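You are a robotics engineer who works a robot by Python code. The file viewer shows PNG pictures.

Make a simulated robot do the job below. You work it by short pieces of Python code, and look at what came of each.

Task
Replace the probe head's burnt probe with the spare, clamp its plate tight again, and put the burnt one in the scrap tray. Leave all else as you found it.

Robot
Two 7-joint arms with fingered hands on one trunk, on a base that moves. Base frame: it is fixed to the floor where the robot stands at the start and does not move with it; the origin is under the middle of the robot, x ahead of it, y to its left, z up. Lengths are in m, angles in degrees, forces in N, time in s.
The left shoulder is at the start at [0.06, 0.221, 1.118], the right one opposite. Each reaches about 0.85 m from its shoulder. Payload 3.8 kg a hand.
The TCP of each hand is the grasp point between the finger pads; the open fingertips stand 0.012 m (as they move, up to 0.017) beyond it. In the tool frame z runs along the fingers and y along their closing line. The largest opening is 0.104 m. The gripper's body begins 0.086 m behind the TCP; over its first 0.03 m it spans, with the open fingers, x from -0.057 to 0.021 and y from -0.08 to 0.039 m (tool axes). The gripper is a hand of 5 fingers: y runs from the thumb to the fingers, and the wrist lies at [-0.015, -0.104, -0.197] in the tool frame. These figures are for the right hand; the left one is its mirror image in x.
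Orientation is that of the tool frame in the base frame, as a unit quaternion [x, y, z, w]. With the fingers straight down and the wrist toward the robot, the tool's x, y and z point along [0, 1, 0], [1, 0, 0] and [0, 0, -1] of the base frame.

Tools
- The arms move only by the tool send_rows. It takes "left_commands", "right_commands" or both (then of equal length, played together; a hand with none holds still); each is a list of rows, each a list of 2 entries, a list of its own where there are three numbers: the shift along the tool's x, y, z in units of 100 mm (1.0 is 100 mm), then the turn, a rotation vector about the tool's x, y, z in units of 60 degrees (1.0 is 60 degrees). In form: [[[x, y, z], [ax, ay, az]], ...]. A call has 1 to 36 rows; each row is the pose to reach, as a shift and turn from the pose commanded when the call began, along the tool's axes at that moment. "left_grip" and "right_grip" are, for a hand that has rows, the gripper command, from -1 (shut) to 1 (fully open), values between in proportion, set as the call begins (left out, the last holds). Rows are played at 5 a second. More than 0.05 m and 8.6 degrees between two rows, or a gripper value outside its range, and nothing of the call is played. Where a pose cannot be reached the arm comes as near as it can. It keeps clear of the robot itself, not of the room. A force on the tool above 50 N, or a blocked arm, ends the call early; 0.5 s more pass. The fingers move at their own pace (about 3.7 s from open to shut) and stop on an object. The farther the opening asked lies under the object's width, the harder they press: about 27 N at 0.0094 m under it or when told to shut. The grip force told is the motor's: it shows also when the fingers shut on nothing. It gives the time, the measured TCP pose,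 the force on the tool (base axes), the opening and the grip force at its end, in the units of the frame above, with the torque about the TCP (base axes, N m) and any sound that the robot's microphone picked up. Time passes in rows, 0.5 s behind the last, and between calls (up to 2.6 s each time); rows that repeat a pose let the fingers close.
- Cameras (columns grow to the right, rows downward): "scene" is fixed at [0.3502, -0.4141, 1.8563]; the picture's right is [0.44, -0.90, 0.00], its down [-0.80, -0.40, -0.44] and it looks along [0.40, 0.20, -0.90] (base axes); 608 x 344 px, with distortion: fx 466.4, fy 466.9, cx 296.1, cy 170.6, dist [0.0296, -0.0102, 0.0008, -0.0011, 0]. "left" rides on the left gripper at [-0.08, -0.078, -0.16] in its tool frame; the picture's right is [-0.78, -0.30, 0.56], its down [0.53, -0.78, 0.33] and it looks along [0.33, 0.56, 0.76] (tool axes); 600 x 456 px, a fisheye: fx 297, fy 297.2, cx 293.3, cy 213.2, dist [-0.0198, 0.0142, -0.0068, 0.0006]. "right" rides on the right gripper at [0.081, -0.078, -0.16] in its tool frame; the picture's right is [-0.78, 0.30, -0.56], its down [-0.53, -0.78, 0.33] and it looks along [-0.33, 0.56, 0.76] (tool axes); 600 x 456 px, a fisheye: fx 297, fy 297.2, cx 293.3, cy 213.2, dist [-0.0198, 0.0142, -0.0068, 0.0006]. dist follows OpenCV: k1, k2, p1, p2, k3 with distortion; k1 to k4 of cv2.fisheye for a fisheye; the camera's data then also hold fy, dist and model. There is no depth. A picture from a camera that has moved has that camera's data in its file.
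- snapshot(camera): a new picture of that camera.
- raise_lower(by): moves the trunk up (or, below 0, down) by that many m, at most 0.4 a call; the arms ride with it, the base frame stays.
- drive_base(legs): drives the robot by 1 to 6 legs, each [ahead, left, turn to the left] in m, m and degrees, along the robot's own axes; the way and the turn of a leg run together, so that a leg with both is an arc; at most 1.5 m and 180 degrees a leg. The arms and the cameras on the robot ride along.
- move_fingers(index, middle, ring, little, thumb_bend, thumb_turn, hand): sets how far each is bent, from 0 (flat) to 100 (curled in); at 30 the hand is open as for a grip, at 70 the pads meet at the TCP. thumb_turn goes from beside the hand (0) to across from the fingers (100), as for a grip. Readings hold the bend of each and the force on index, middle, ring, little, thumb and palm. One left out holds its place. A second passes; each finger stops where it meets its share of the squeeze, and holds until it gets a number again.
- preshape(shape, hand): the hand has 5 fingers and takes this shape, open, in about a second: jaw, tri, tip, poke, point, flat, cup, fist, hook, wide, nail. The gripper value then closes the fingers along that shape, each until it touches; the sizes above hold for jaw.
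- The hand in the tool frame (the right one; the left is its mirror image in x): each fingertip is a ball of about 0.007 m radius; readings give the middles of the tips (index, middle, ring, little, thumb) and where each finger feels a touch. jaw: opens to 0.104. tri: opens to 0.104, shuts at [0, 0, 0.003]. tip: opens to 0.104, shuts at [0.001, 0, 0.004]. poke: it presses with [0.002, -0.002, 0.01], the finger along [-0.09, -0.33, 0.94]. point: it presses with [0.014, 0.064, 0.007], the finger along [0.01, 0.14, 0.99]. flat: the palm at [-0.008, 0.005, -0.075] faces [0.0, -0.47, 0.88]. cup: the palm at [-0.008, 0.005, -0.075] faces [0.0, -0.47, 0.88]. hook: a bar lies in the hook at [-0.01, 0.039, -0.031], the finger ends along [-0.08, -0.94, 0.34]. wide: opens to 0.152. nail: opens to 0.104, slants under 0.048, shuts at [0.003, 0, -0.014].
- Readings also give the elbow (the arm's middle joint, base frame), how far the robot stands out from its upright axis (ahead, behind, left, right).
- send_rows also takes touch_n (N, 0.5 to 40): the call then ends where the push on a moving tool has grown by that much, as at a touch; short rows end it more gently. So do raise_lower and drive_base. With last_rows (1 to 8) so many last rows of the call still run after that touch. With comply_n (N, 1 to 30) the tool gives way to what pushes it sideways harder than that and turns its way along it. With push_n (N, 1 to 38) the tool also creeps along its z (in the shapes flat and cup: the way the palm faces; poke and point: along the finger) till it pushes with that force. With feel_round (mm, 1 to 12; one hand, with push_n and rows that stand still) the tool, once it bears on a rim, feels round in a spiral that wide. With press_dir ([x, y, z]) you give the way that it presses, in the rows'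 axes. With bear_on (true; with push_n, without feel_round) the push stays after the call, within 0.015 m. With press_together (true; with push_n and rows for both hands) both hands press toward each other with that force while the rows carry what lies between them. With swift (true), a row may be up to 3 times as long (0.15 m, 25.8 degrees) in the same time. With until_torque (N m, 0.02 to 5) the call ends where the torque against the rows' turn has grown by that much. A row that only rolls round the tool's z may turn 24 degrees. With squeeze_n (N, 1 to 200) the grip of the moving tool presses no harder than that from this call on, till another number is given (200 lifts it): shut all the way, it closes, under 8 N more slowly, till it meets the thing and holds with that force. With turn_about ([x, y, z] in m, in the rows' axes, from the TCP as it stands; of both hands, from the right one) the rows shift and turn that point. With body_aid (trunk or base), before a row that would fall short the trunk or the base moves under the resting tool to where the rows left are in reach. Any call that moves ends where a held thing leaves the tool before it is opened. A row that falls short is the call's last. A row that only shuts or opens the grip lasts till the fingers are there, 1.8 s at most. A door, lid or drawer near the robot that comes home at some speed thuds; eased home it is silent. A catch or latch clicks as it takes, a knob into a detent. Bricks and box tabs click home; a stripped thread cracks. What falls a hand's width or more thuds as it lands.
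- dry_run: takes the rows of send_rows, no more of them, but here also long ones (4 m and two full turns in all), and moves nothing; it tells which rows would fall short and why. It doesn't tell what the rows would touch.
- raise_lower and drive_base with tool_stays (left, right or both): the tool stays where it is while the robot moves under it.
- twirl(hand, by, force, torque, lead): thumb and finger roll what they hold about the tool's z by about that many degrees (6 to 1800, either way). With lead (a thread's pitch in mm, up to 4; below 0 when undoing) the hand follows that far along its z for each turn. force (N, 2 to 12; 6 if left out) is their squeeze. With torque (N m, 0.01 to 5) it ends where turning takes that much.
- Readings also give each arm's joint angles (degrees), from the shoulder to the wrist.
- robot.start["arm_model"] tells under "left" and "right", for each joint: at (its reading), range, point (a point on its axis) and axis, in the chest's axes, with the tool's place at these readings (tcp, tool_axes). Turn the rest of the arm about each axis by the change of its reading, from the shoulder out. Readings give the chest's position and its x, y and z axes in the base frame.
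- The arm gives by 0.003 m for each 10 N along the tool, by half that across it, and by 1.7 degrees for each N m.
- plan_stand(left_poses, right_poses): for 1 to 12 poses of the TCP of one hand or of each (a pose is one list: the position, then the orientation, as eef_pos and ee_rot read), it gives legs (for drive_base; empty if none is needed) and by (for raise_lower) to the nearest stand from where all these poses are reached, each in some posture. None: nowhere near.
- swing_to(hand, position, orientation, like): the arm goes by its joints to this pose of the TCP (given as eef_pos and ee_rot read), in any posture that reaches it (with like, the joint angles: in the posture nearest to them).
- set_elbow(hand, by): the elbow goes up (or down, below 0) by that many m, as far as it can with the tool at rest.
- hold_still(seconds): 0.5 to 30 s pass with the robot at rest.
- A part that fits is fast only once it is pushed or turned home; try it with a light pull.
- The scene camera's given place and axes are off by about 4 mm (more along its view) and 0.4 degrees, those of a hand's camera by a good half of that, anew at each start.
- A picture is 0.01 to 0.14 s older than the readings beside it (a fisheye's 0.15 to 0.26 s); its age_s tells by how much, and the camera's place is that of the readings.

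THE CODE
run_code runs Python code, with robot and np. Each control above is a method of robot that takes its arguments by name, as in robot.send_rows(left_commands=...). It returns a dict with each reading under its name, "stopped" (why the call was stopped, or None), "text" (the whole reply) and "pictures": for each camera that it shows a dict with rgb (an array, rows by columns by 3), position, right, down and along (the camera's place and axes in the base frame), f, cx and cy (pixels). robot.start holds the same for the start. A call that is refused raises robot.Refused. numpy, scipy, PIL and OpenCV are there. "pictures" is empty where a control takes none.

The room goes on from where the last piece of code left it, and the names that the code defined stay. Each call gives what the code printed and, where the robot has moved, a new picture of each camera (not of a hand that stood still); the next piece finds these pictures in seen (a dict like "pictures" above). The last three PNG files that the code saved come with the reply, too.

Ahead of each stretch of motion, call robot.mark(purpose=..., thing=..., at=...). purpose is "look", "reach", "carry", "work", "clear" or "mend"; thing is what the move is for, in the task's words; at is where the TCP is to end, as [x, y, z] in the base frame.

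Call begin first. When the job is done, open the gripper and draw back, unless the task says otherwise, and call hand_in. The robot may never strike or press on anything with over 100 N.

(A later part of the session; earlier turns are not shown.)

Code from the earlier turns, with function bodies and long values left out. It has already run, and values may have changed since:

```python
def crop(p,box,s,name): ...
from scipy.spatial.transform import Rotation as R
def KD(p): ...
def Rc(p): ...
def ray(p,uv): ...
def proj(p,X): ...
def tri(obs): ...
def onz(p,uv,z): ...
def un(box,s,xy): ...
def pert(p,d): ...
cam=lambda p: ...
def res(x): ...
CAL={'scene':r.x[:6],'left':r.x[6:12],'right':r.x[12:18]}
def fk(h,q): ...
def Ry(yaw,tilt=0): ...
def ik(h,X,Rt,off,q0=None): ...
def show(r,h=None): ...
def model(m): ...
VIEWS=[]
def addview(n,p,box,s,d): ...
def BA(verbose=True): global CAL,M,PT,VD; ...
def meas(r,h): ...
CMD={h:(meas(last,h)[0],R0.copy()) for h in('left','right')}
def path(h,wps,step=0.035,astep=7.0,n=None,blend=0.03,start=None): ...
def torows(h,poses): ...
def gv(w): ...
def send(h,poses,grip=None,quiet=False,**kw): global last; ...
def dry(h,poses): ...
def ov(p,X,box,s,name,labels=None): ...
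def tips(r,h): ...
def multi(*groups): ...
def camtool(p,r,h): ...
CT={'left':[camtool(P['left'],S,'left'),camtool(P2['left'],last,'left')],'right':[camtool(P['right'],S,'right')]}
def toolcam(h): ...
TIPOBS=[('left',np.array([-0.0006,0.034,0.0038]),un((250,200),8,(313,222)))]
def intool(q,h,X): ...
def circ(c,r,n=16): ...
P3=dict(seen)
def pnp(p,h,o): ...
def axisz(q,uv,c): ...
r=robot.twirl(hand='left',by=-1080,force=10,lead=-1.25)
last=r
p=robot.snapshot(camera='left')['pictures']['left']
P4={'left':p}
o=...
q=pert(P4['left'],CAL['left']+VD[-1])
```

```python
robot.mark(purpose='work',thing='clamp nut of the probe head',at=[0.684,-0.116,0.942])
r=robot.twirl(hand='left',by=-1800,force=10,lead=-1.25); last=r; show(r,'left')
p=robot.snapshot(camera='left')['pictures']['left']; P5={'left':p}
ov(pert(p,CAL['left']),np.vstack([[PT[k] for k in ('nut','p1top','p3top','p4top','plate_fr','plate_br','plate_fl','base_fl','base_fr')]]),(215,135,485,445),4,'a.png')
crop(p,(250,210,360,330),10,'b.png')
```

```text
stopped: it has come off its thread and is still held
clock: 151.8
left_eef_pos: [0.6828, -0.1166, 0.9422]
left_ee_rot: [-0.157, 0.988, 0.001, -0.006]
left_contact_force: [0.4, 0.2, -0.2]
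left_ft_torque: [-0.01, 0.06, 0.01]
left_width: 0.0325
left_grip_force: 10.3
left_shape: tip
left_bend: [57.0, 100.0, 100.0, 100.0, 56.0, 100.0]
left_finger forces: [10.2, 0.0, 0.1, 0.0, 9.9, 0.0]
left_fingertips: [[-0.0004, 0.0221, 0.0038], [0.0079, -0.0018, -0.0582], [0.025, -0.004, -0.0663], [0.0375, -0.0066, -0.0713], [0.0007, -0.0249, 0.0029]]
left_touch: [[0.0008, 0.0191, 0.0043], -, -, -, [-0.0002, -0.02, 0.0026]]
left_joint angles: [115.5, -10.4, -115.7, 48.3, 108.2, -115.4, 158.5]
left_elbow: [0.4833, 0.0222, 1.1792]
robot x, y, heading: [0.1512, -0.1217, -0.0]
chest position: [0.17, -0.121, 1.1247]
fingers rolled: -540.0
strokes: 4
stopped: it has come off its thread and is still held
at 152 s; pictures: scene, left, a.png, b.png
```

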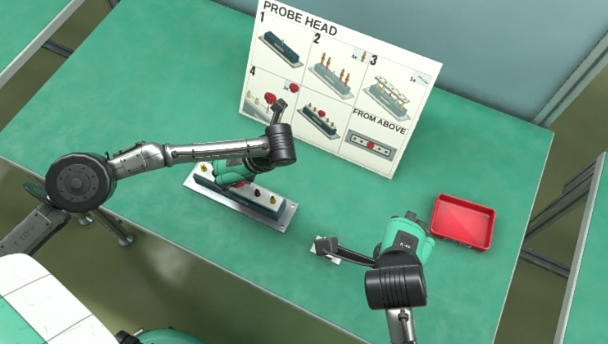

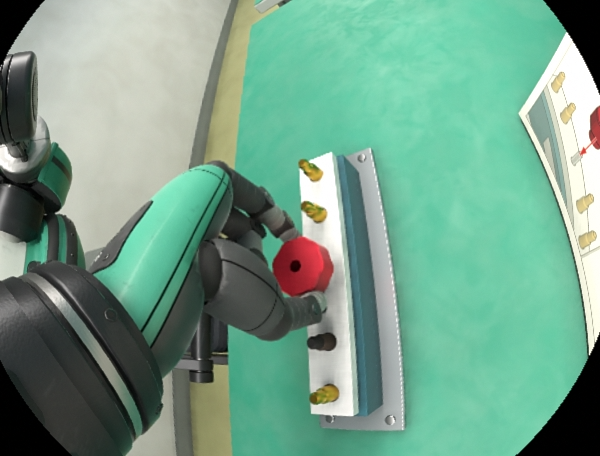

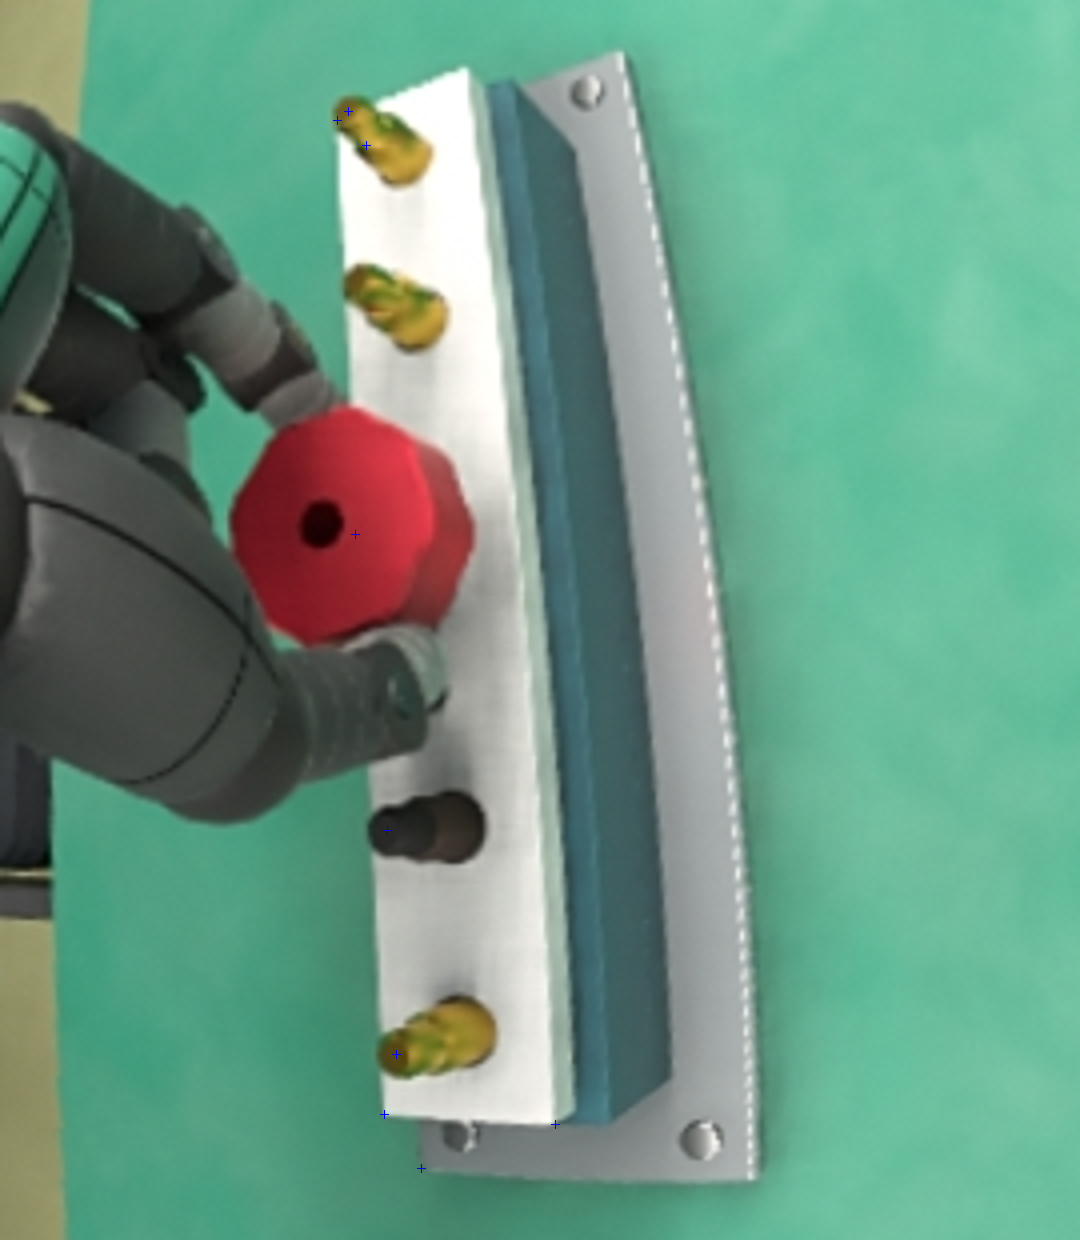

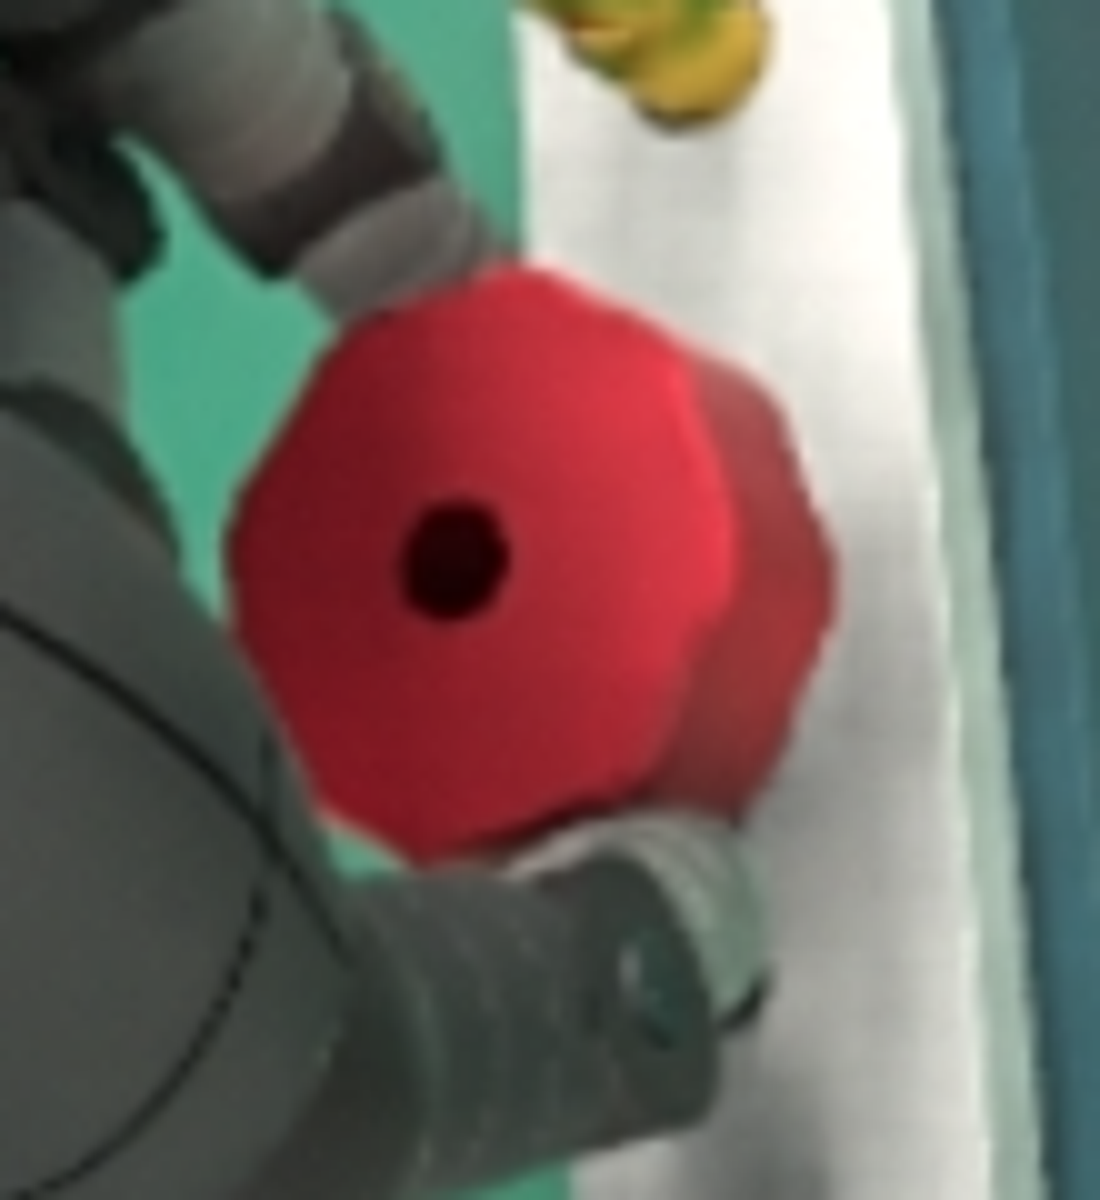

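```python
CT['left'].append(camtool(P5['left'],last,'left'))
def yawof(Q): return np.degrees(np.arctan2(Q[1,1],Q[0,1]))
p,Q=meas(last,'left'); print(yawof(Q))
CMD['left']=(np.array([0.6833,-0.1163,0.9422]),Ry(yawof(Q)))
SPOT=np.array([0.772,-0.07])
pp=path('left',[([0.6833,-0.1163,0.985],None),([SPOT[0]-0.01,SPOT[1],0.975],Ry(20)),([*SPOT,0.892],Ry(0))],blend=0.018,astep=7.5)
print(len(pp)); dry('left',pp)
```

```text
108.05712342869548
21
every row is in reach
left fingertips at the last pose, as now bent (base frame): [[0.793, -0.07, 0.887], [0.769, -0.062, 0.95], [0.767, -0.045, 0.957], [0.765, -0.033, 0.962], [0.745, -0.07, 0.888]]
at 152 s; pictures: scene
```

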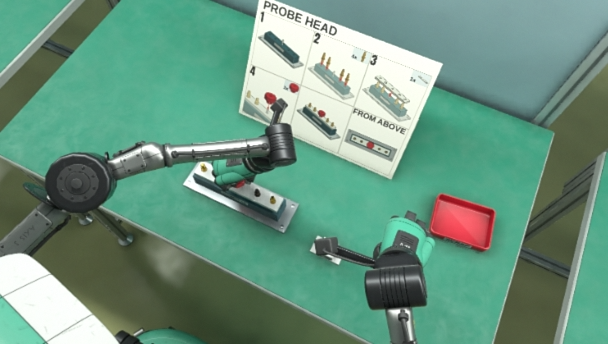

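```python
SPOT=np.array([0.782,-0.07])
pp=path('left',[([0.6833,-0.1163,0.985],None),([SPOT[0]-0.005,SPOT[1],0.978],Ry(20)),([*SPOT,0.890],Ry(0))],blend=0.018,n=26)
robot.mark(purpose='carry',thing='clamp nut of the probe head',at=[*SPOT,0.877])
r=send('left',pp)
def snap(h): return robot.snapshot(camera=h)['pictures'][h]
p=snap('left'); P6={'left':p}
crop(p,(250,210,360,330),10,'b.png')
```

```text
stopped: None
clock: 157.4
left_eef_pos: [0.7824, -0.0704, 0.8885]
left_ee_rot: [0.706, 0.708, -0.005, -0.004]
left_contact_force: [-0.2, 1.1, -0.4]
left_ft_torque: [0.03, 0.01, 0.0]
left_width: 0.0288
left_grip_force: 27.3
left_shape: tip
left_bend: [58.0, 100.0, 100.0, 100.0, 57.0, 100.0]
left_finger forces: [26.5, 0.0, 0.0, 0.0, 26.5, 0.0]
left_fingertips: [[-0.0004, 0.0221, 0.0043], [0.0078, -0.0029, -0.0587], [0.025, -0.004, -0.0663], [0.0375, -0.0066, -0.0713], [0.0007, -0.0249, 0.0029]]
left_touch: [[0.0, 0.0179, 0.0037], -, -, -, [0.0002, -0.0201, 0.003]]
left_joint angles: [112.6, 24.3, -111.7, 85.4, 67.6, -58.4, 71.8]
left_elbow: [0.4807, 0.1982, 1.168]
left joints allow a turn about the tool's z of: [100.0, -80.0]
robot x, y, heading: [0.1512, -0.1217, -0.0]
chest position: [0.1696, -0.1214, 1.123]
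meas-cmd mm [ 0.4 -0.4 -1.5] deg [-0.08  0.73  0.16]
at 157 s; pictures: scene, left, b.png
```

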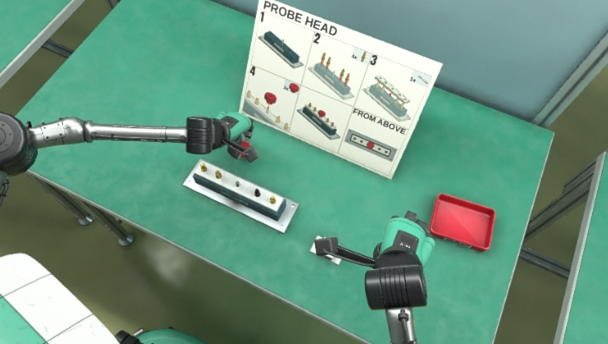

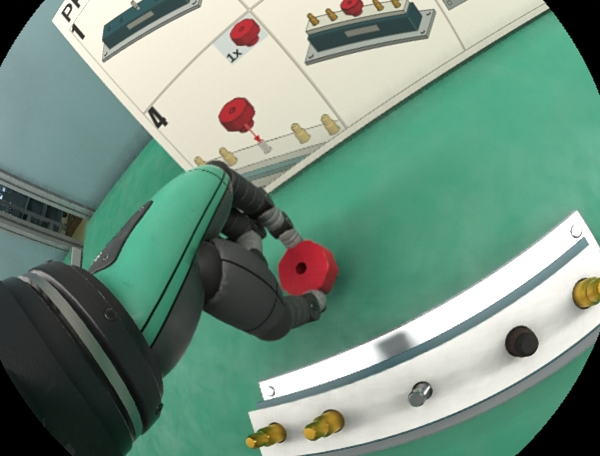

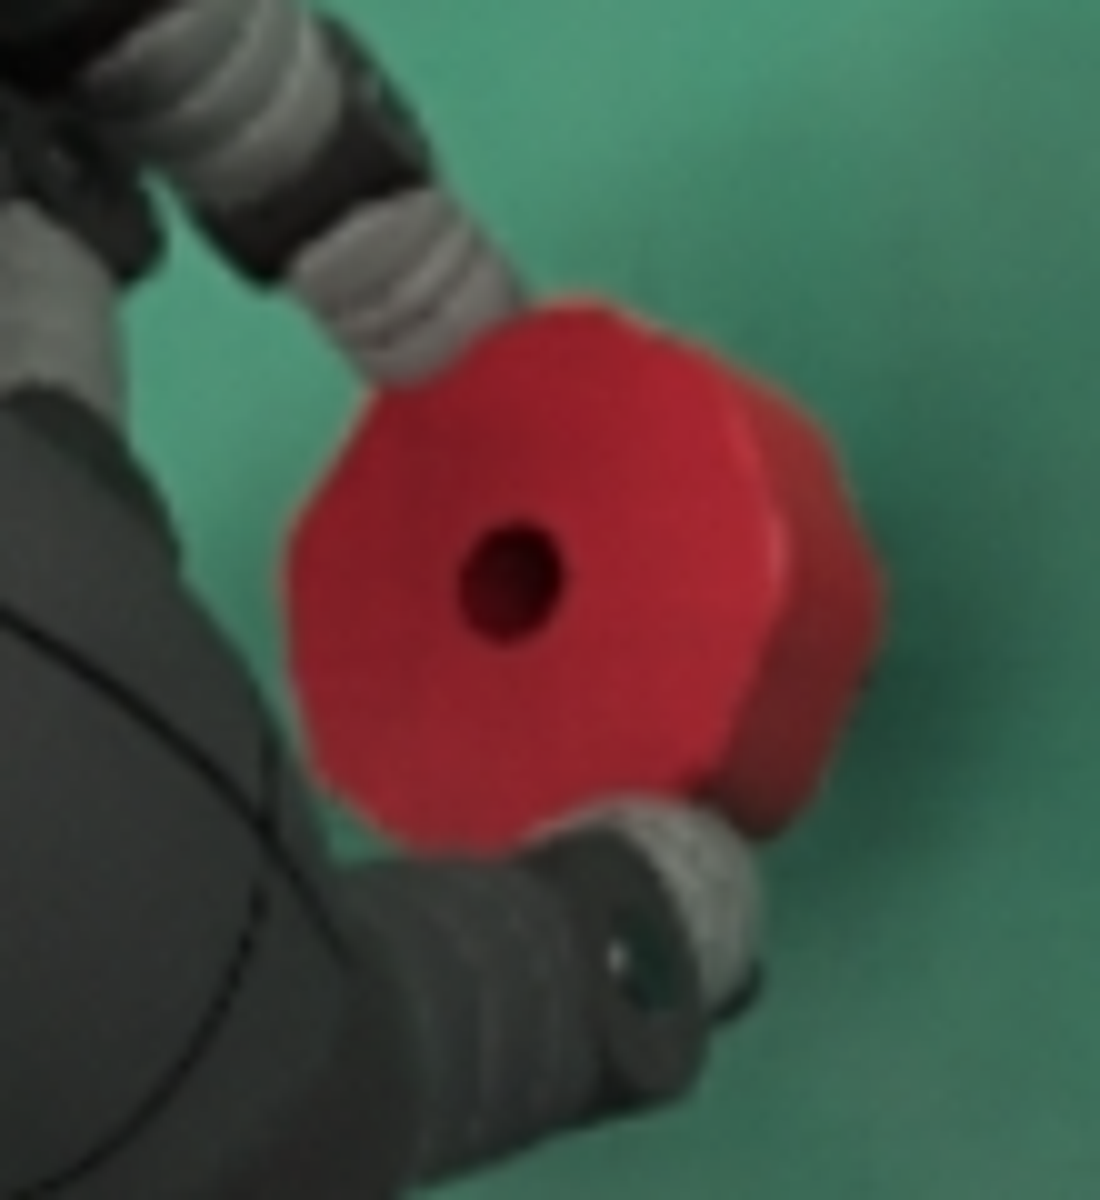

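```python
CT['left'].append(camtool(P6['left'],last,'left'))
CMD['left']=meas(last,'left')
r=send('left',path('left',[([0.7824,-0.0704,0.876],Ry(0))],n=8),touch_n=2.0,squeeze_n=8)
p=snap('left'); P7={'left':p}
crop(p,(250,210,360,330),10,'b.png')
```

```text
stopped: stopped in row 8 (left hand): the force on the tool changed by as much as was asked; the commanded pose now lies on the row's line, as far along as the tool got
clock: 159.5
left_eef_pos: [0.7814, -0.0709, 0.8787]
left_ee_rot: [0.705, 0.709, -0.001, -0.001]
left_contact_force: [-1.1, -0.6, 0.0]
left_ft_torque: [0.01, 0.02, -0.01]
left_width: 0.0322
left_grip_force: 8.4
left_shape: tip
left_bend: [57.0, 100.0, 100.0, 100.0, 56.0, 100.0]
left_finger forces: [8.7, 0.0, 0.0, 0.0, 8.5, 0.0]
left_fingertips: [[0.0008, 0.0222, 0.0041], [0.0078, -0.0029, -0.0587], [0.025, -0.004, -0.0663], [0.037, -0.0052, -0.0709], [0.0002, -0.0263, 0.0033]]
left_touch: [[0.0007, 0.0173, 0.0035], -, -, -, [0.001, -0.0209, 0.0034]]
left_joint angles: [111.6, 24.2, -112.1, 85.5, 65.7, -58.0, 73.2]
left_elbow: [0.4792, 0.1932, 1.1615]
left joints allow a turn about the tool's z of: [100.0, -80.0]
robot x, y, heading: [0.1512, -0.1217, -0.0]
chest position: [0.1695, -0.1213, 1.123]
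stopped in row 8 (left hand): the force on the tool changed by as much as was asked; the commanded pose now lies on the row's line, as far along as the tool got
meas-cmd mm [-1.  -0.5  2.7] deg [-0.    0.16  0.32]
at 159 s; pictures: scene, left, b.png
```

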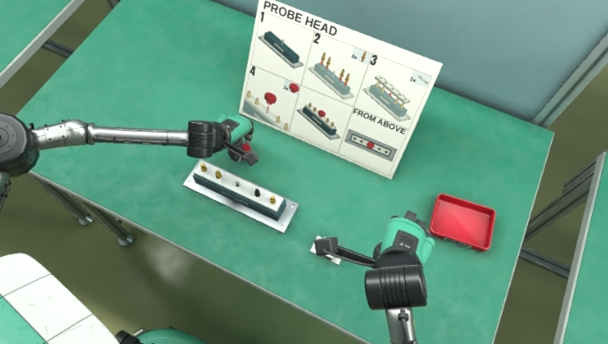

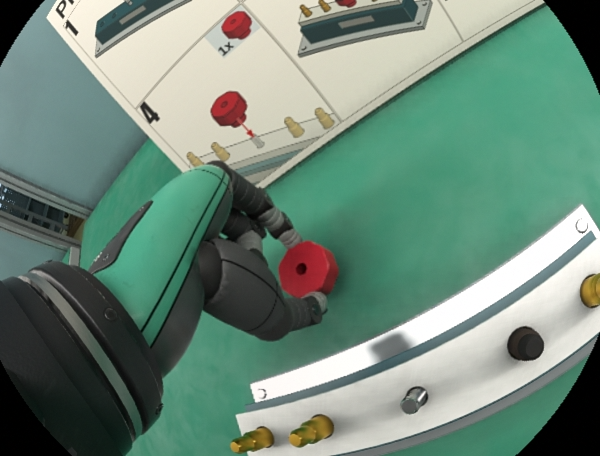

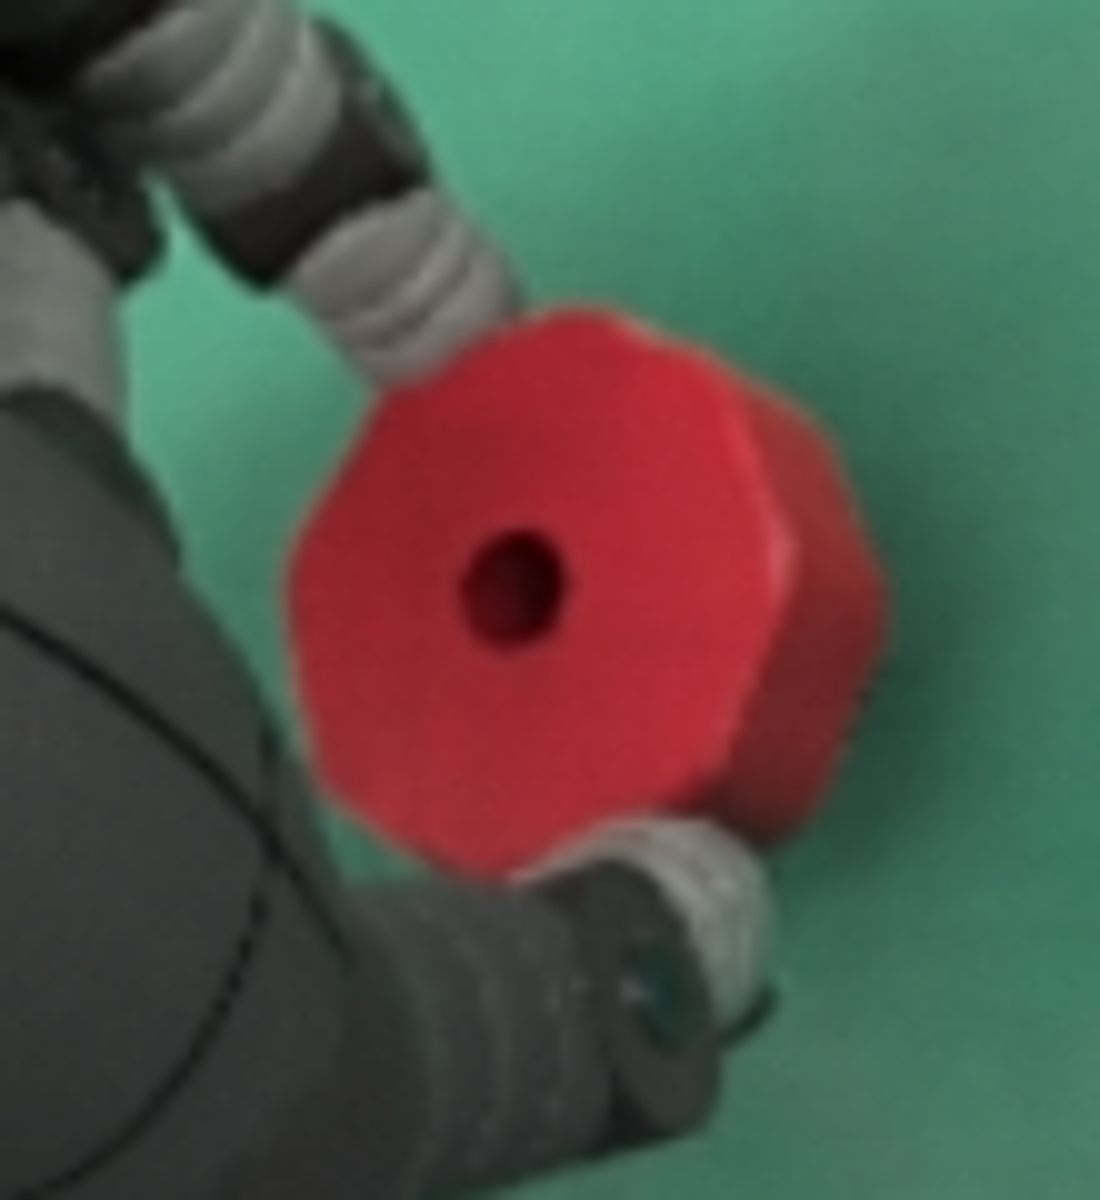

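```python
CT['left'].append(camtool(P7['left'],last,'left'))
CMD['left']=(np.array([0.7818,-0.0707,0.8785]),meas(last,'left')[1])
NUTDOWN=CMD['left']
robot.mark(purpose='clear',thing='clamp nut of the probe head',at=[0.7818,-0.0707,0.8785])
r=send('left',[CMD['left']]*3,grip=gv(0.052))
p=snap('left'); P8={'left':p}; r8=r
crop(p,(250,210,360,330),10,'b.png')
crop(p,(220,195,600,456),3.4,'a.png')
```

```text
stopped: None
clock: 161.4
left_eef_pos: [0.7815, -0.0709, 0.8788]
left_ee_rot: [0.705, 0.709, -0.001, -0.001]
left_contact_force: [0.1, 0.1, -0.6]
left_mean force: [0.03, -0.15, 0.07]
left_ft_torque: [-0.02, -0.02, 0.01]
left_width: 0.052
left_grip_force: 0.1
left_shape: tip
left_bend: [49.0, 93.0, 95.0, 96.0, 50.0, 100.0]
left_finger forces: [0.1, 0.1, 0.0, 0.1, 0.1, 0.0]
left_fingertips: [[0.0013, 0.0335, 0.0042], [0.0072, -0.0026, -0.0485], [0.0254, -0.0068, -0.0549], [0.0372, -0.0081, -0.0618], [0.0015, -0.0342, 0.0028]]
left_joint angles: [111.6, 24.2, -112.1, 85.5, 65.7, -58.0, 73.2]
left_elbow: [0.4792, 0.1932, 1.1615]
left joints allow a turn about the tool's z of: [100.0, -80.0]
robot x, y, heading: [0.1512, -0.1217, -0.0]
chest position: [0.1695, -0.1213, 1.123]
meas-cmd mm [-0.3 -0.2  0.3] deg [0. 0. 0.]
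at 161 s; pictures: scene, left, b.png, a.png
```

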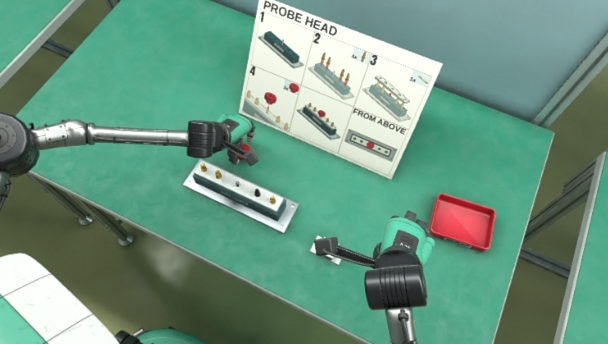

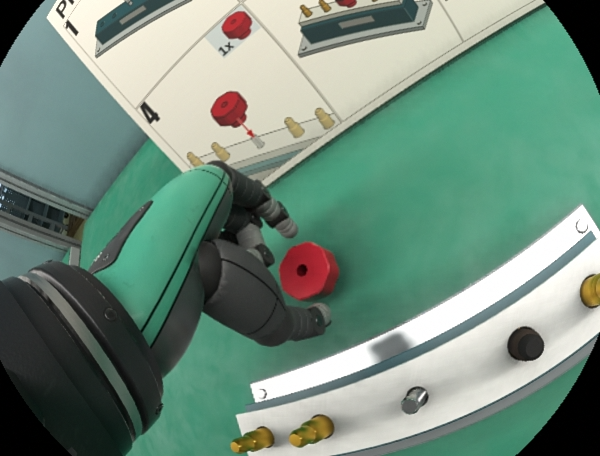

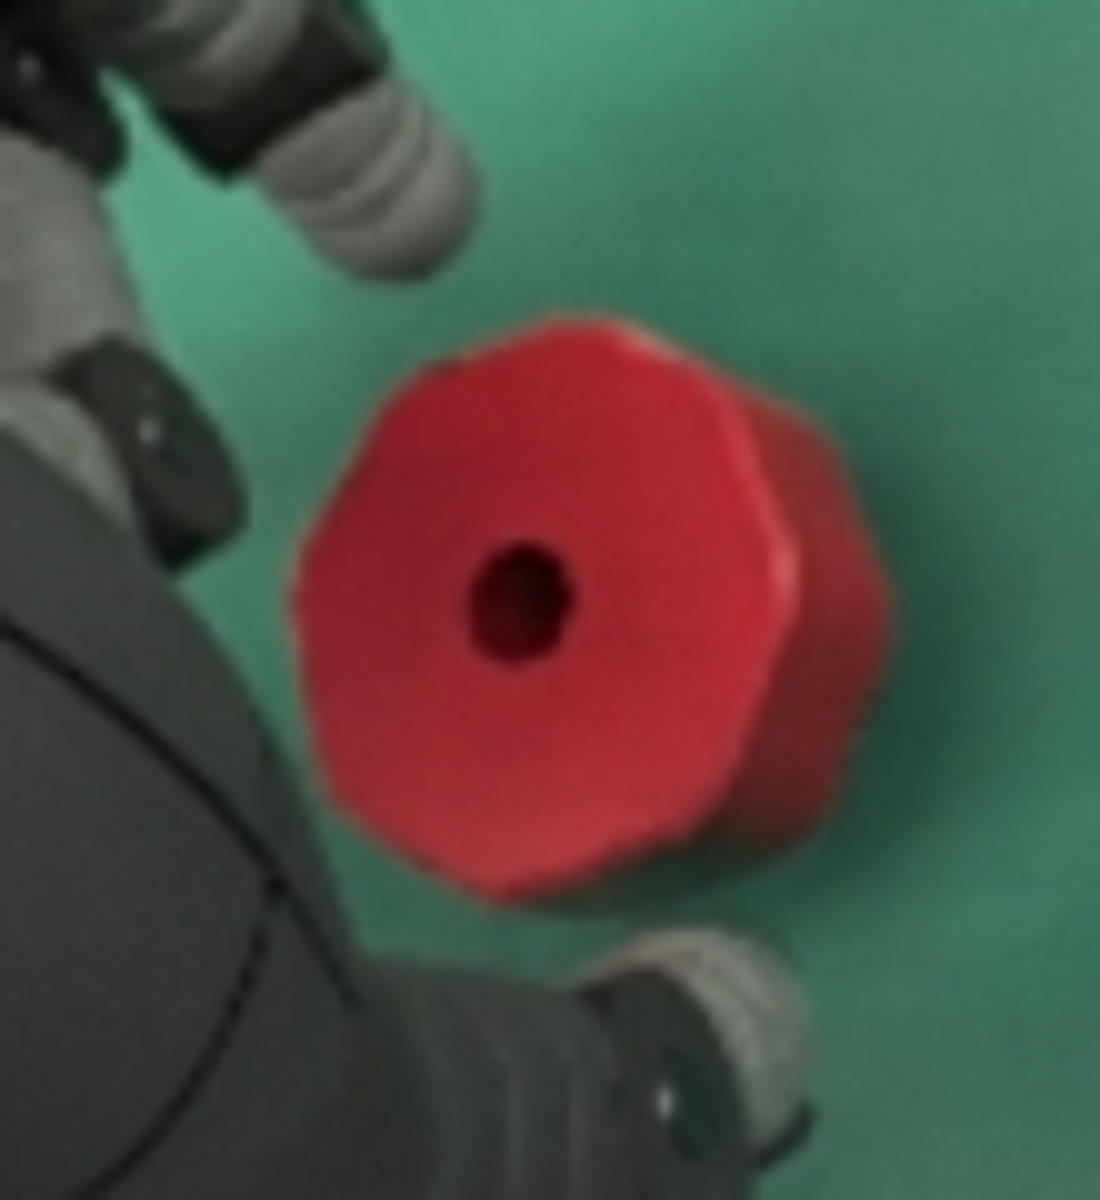

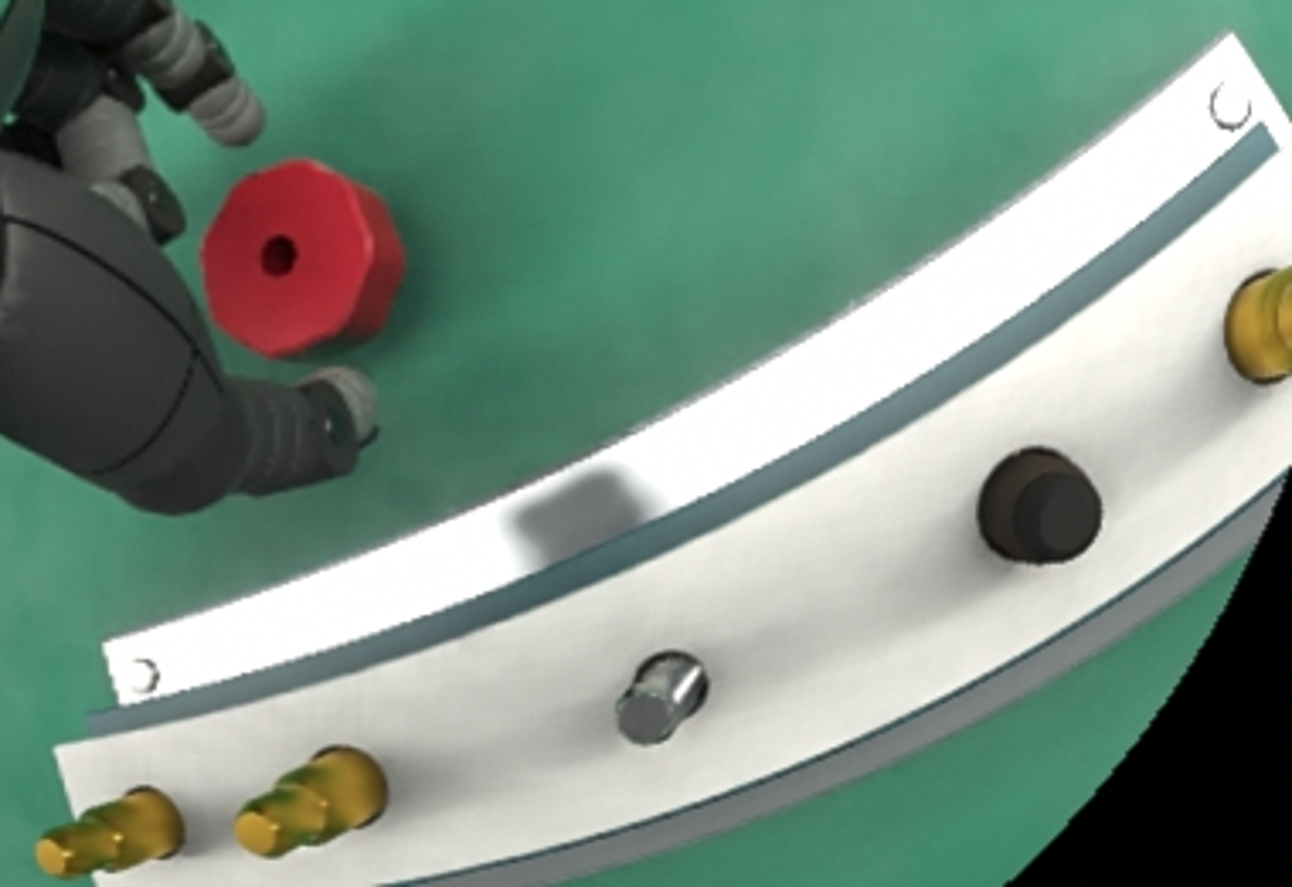

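```python
o=multi(((220,195),3.4,dict(p1top=(52,856),p2top=(257,832),p3top=(1066,519),stud=(644,719),plate_bl=(53,746),blk_bl=(87,713),base_bl=(102,643),base_br=(1231,31),blk_br=(1262,121))))
VIEWS.append(('left',P8['left'],o)); TIPOBS.append(('left',np.array([0.0013,0.0335,0.0042]),un((250,210),10,(390,191))));BA()
q=pert(P8['left'],CAL['left']+VD[-1])
print('TCP by picture',q['position']-Rc(q)@Rc(pert(toolcam('left'),CAL['left'])).T@pert(toolcam('left'),CAL['left'])['position'])
C=PT['nut'][:2].copy(); RP=Ry(np.degrees(M['yaw']))
pp=path('left',[([0.7818,-0.0707,0.945],None),([*C,0.955],RP)],blend=0.035,step=0.03)
robot.mark(purpose='reach',thing="probe head's plate",at=[*C,0.905])
r=send('left',pp,quiet=True)
r=robot.preshape(shape='tri',hand='left'); last=r; show(r,'left')
```

```text
0 scene rms 0.24 worst h_bl 0.51 [ 0. -0. -0. -0.  0.  0.]
1 left rms 0.36 worst h_fl 0.72 [ 0.0006  0.     -0.0002  0.0013  0.0007 -0.0012]
2 right rms 0.34 worst base_fr 0.88 [ 0.0006  0.0003  0.0003 -0.0014  0.0009  0.0012]
3 left rms 0.17 worst base_br 0.33 [-0.0006  0.001  -0.0001 -0.0005  0.      0.0014]
4 right rms 0.48 worst blk_fr_bot 1.49 [-0.0005 -0.0008 -0.0004  0.001  -0.0012 -0.0004]
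5 left rms 0.21 worst sp_collar 0.69 [-0.0001 -0.0004  0.0004 -0.0002  0.0005  0.0027]
6 left rms 0.23 worst blk_fr 0.64 [ 0.0004 -0.0005 -0.0002 -0.0007  0.0007 -0.0006]
7 left rms 0.27 worst plate_bl 0.6 [ 0.0005  0.0001  0.0001 -0.0003  0.0005  0.001 ]
8 left rms 0.3 worst base_br 0.68 [-0.0004  0.0003 -0.      0.0008 -0.0008 -0.0026]
cx=0.6840(0.5) cy=-0.1163(0.5) yaw=-0.0073(1.9) znut=0.9362(1.1) zpt=0.9307(1.0) zpl=0.9074(1.0) zb=0.8571(1.1) a1=0.0499(0.1) a2=0.0883(0.2) plx=0.0172(0.1) ply=0.1060(0.3) bx=0.0389(0.1) by=0.1339(0.3) hx=0.6520(0.7) hy=-0.3555(0.8) hyaw=-0.0149(4.3) hsx=0.0199(0.2) hsy=0.0352(0.2) zh=0.8548(1.3) zsp=0.9168(1.2) zcol=0.8793(1.3) zblk=0.8935(1.1) kx=0.0217(0.1) ky=0.1094(0.3) zstud=0.9238(1.2)
{'scene': array([ 0.0035, -0.0003, -0.0086, -0.0011,  0.0076,  0.0024]), 'left': array([-0.0006,  0.0009, -0.0003,  0.0018,  0.002 ,  0.0017]), 'right': array([ 0.0002, -0.0015, -0.0014, -0.001 , -0.0006,  0.0018])}
TCP by picture [ 0.7822 -0.0712  0.8794]
meas-cmd mm [-2.   0.6 -1.9] deg [-0.08 -0.24 -0.23]
stopped: None
clock: 164.3
left_eef_pos: [0.6823, -0.1155, 0.953]
left_ee_rot: [0.711, 0.703, 0.0, 0.001]
left_contact_force: [0.7, 0.5, 0.0]
left_ft_torque: [0.01, -0.02, -0.03]
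left_width: 0.1008
left_grip_force: 0.0
left_shape: tri
left_bend: [31.0, 35.0, 95.0, 96.0, 33.0, 97.0]
left_finger forces: [0.0, 0.0, 0.0, 0.0, 0.1, 0.0]
left_fingertips: [[-0.0084, 0.0561, 0.0036], [0.0088, 0.052, 0.0041], [0.0254, -0.0068, -0.0549], [0.0361, -0.0076, -0.0616], [0.0002, -0.0592, 0.0016]]
left_joint angles: [121.6, 26.5, -107.1, 106.1, 69.0, -71.0, 84.5]
left_elbow: [0.4698, 0.2087, 1.2075]
robot x, y, heading: [0.1512, -0.1217, -0.0]
chest position: [0.1695, -0.1213, 1.123]
at 164 s; pictures: scene, left
```

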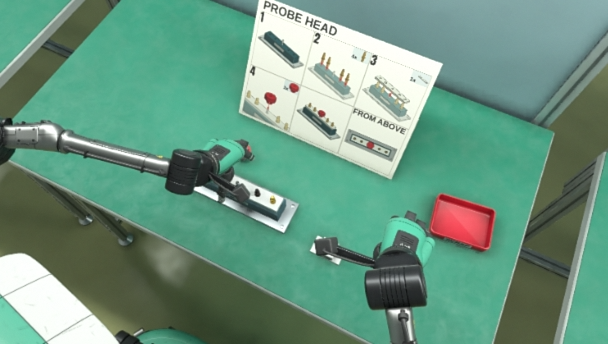

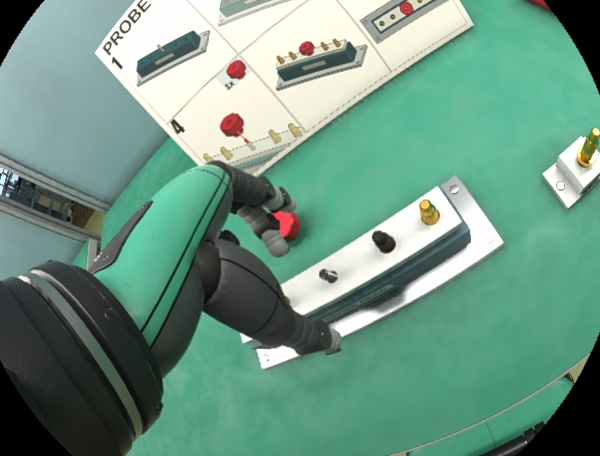

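```python
P9=dict(seen); r9=last; CT['left'].append(camtool(P9['left'],last,'left'))
def tcp_from_cam(p,h):
    tc=toolcam(h); Q=Rc(p)@Rc(tc).T; return p['position']-Q@tc['position'],Q
def est(r,p,h):
    a,A=meas(r,h); b,B=tcp_from_cam(p,h); print('reading',a,'by cam pose',b)
    return 0.6*a+0.4*b,R.from_matrix([A,B]).mean().as_matrix()
print(np.array([a for a,b in CT['left']]))
CMD['left']=est(last,P9['left'],'left')
r=send('left',path('left',[([C[0]+0.0005,C[1],0.9065],RP)],n=9),grip=gv(0.048))
p=snap('left'); P10={'left':p}; r10=r
ov(pert(p,CAL['left']),np.vstack([[PT[k] for k in ('stud','p1top','p3top','p4top','plate_fr','plate_br','plate_fl','base_fl','base_fr','base_br','blk_fr','blk_fl')]]),(200,140,510,390),4.2,'a.png')
crop(p,(250,210,360,330),10,'b.png')
```

```text
[[-0.0794 -0.0764 -0.1589]
 [-0.0813 -0.0776 -0.1614]
 [-0.0811 -0.0788 -0.1595]
 [-0.0817 -0.0786 -0.1599]
 [-0.0804 -0.0785 -0.1611]
 [-0.0808 -0.0773 -0.1604]
 [-0.0806 -0.0764 -0.1608]]
reading [ 0.6823 -0.1155  0.953 ] by cam pose [ 0.684  -0.1161  0.9538]
stopped: None
clock: 166.4
left_eef_pos: [0.6854, -0.1148, 0.9061]
left_ee_rot: [0.711, 0.703, 0.0, 0.001]
left_contact_force: [0.5, -0.8, 0.7]
left_ft_torque: [0.0, -0.01, -0.03]
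left_width: 0.0473
left_grip_force: 0.0
left_shape: tri
left_bend: [52.0, 51.0, 95.0, 96.0, 52.0, 100.0]
left_finger forces: [0.0, 0.0, 0.0, 0.1, 0.1, 0.0]
left_fingertips: [[-0.0081, 0.0311, 0.0037], [0.0092, 0.0305, 0.0035], [0.0254, -0.0068, -0.0549], [0.0376, -0.009, -0.0614], [0.0001, -0.0326, 0.0027]]
left_joint angles: [117.7, 25.4, -110.7, 106.0, 63.4, -67.9, 88.3]
left_elbow: [0.4747, 0.2, 1.1932]
left joints allow a turn about the tool's z of: [170.0, -140.0]
robot x, y, heading: [0.1512, -0.1217, -0.0]
chest position: [0.1695, -0.1213, 1.1232]
meas-cmd mm [ 0.9  1.5 -0.4] deg [-0.08 -0.08 -0.23]
at 166 s; pictures: scene, left, a.png, b.png
```

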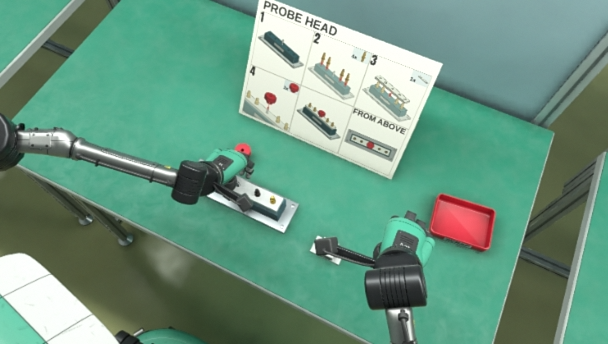

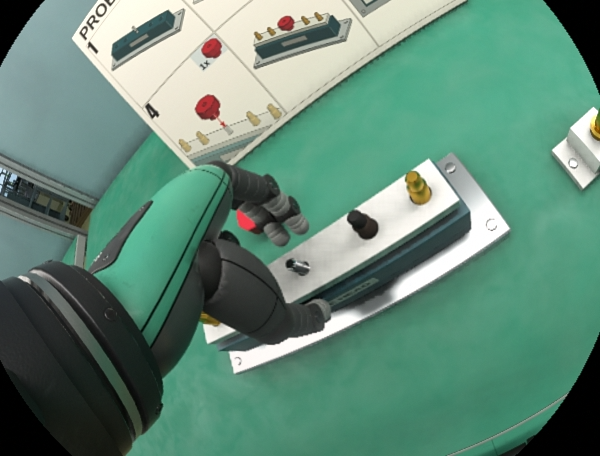

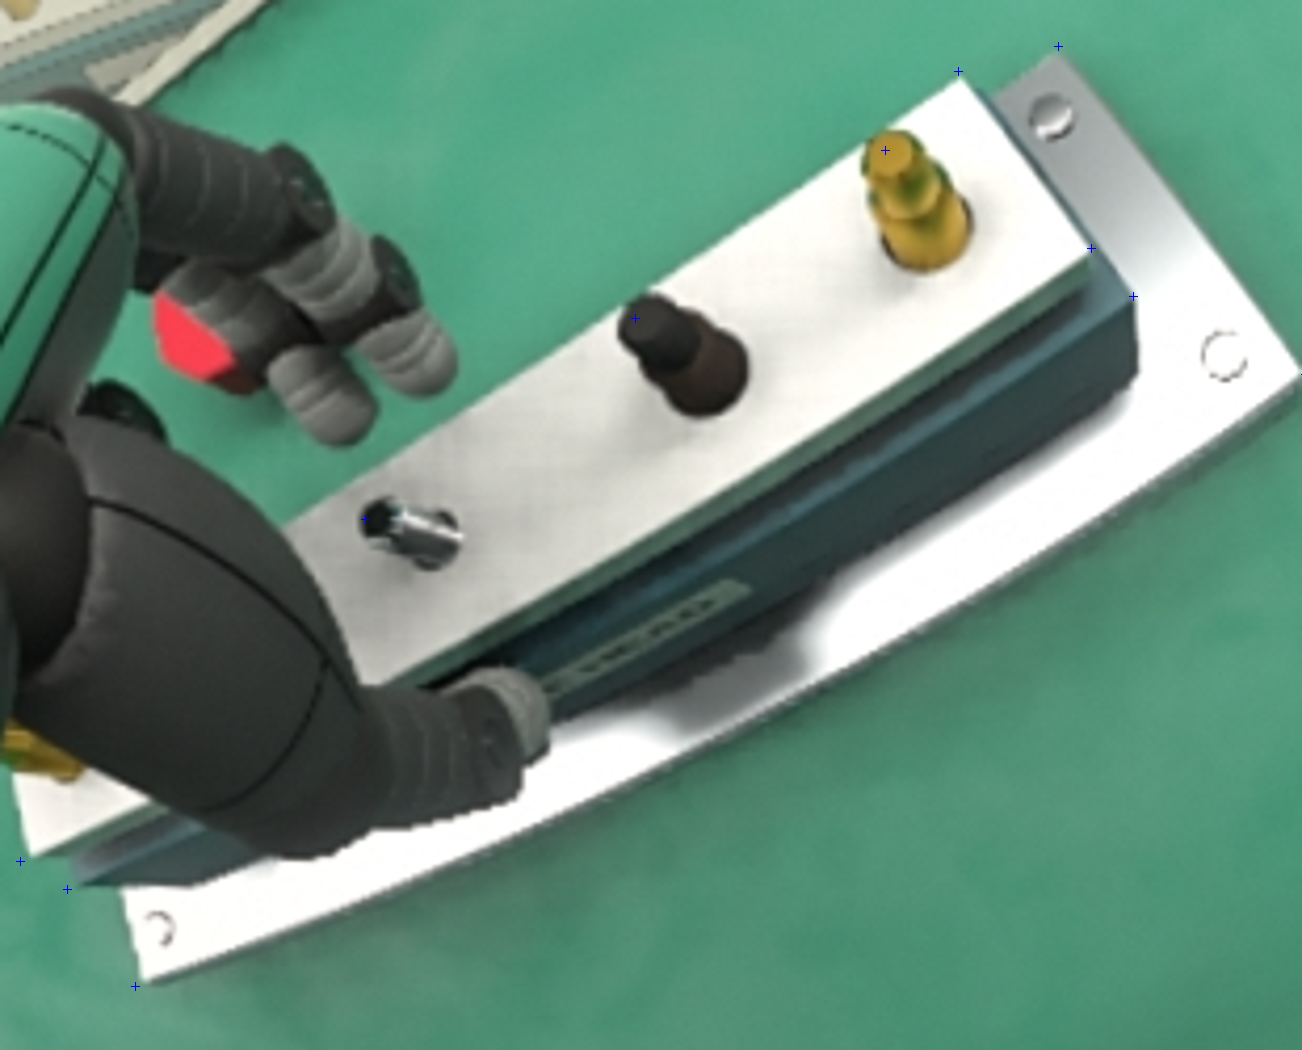

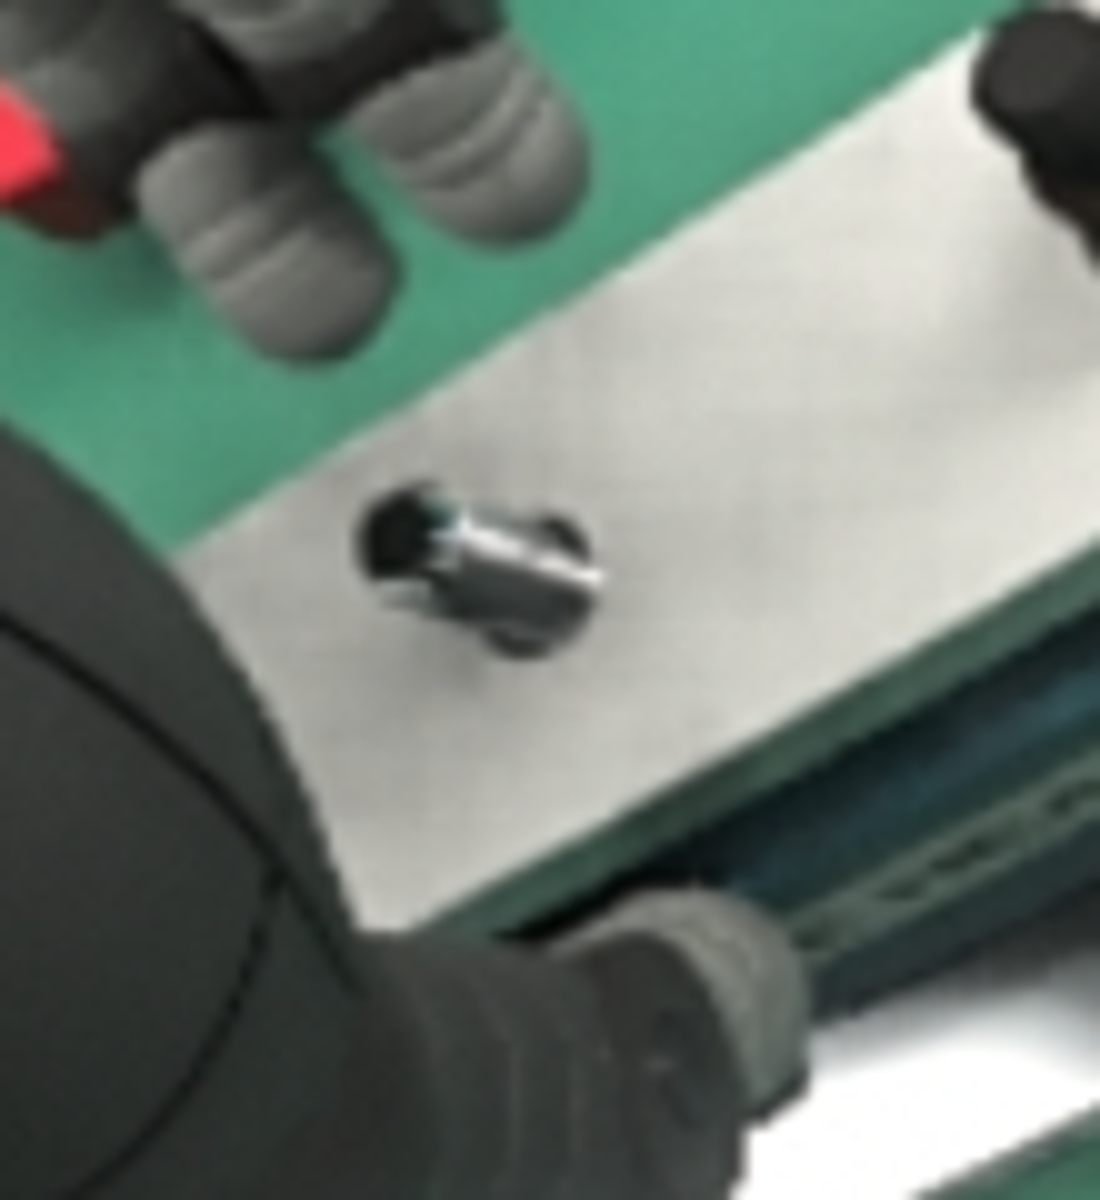

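```python
CT['left'].append(camtool(P10['left'],r10,'left'))
o=multi(((200,140),4.2,dict(p4top=(888,154),p3top=(643,324),plate_br=(960,76),plate_fr=(1091,249),blk_fr=(1133,297),blk_fr_bot=(1140,377),base_br=(1058,50),base_fr=(1301,374),plate_fl=(30,856),blk_fl=(76,885),base_fl=(142,982),p4hole=(926,226))),((250,210),10,dict(stud=(402,533))))
VIEWS.append(('left',P10['left'],o))
TIPOBS+= [('left',np.array([-0.0081,0.0311,0.0037]),un((250,210),10,(501,156))),('left',np.array([0.0092,0.0305,0.0035]),un((250,210),10,(311,274)))]
BA()
def tcp_by_pic(q,h):
    tc=pert(toolcam(h),CAL[h]); Q=Rc(q)@Rc(tc).T; t=q['position']-Q@tc['position']
    print('TCP by picture',t,'yaw',yawof(Q).round(2),'z axis',Q[:,2]); return t,Q
q10=pert(P10['left'],CAL['left']+VD[-1]); T10=tcp_by_pic(q10,'left')
for h,X,uv in TIPOBS: print(proj(pert(toolcam(h),CAL[h]),X)-uv)
```

```text
0 scene rms 0.24 worst h_bl 0.51 [ 0. -0. -0. -0.  0.  0.]
1 left rms 0.37 worst base_fl 0.74 [ 0.0007  0.0001 -0.0001  0.0011  0.0008 -0.0011]
2 right rms 0.34 worst base_fr 0.9 [ 0.0006  0.0004  0.0003 -0.0014  0.0009  0.0012]
3 left rms 0.17 worst base_fl 0.32 [-0.0005  0.001   0.     -0.0004  0.0001  0.0015]
4 right rms 0.49 worst blk_fr_bot 1.51 [-0.0005 -0.0008 -0.0004  0.0009 -0.0011 -0.0003]
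5 left rms 0.22 worst sp_collar 0.7 [ 0.0001 -0.0004  0.0007 -0.0002  0.0006  0.0028]
6 left rms 0.23 worst blk_fr 0.64 [ 0.0006 -0.0004  0.0002 -0.0006  0.0009 -0.0005]
7 left rms 0.25 worst plate_bl 0.54 [ 0.0008  0.0001  0.0004 -0.0002  0.0009  0.0011]
8 left rms 0.31 worst base_br 0.61 [-0.0002  0.0003  0.0005  0.001  -0.0009 -0.0025]
9 left rms 0.36 worst p3top 1.04 [-0.001  -0.0002 -0.0018 -0.0003 -0.0008 -0.0006]
cx=0.6841(0.5) cy=-0.1162(0.5) yaw=-0.0073(1.9) znut=0.9363(1.0) zpt=0.9307(0.9) zpl=0.9075(0.9) zb=0.8571(1.0) a1=0.0500(0.1) a2=0.0884(0.2) plx=0.0171(0.1) ply=0.1061(0.3) bx=0.0389(0.1) by=0.1339(0.3) hx=0.6521(0.7) hy=-0.3556(0.7) hyaw=-0.0150(4.3) hsx=0.0199(0.2) hsy=0.0352(0.2) zh=0.8549(1.2) zsp=0.9169(1.1) zcol=0.8794(1.2) zblk=0.8937(1.0) kx=0.0218(0.1) ky=0.1095(0.3) zstud=0.9233(1.0)
{'scene': array([ 0.0036, -0.0003, -0.0092, -0.001 ,  0.0076,  0.0024]), 'left': array([-0.0009,  0.0008, -0.0009,  0.0019,  0.0014,  0.0016]), 'right': array([ 0.0003, -0.0015, -0.0016, -0.0009, -0.0006,  0.0019])}
TCP by picture [ 0.6851 -0.1156  0.9092] yaw -0.63 z axis [ 0.0007 -0.0018 -1.0001]
[[ 0.5654 -0.6272]]
[[0.7721 0.378 ]]
[[-0.8177  0.1059]]
[[-1.1316 -0.7693]]
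[[-0.6292  0.456 ]]
at 166 s; pictures: none, as the robot has not moved
```

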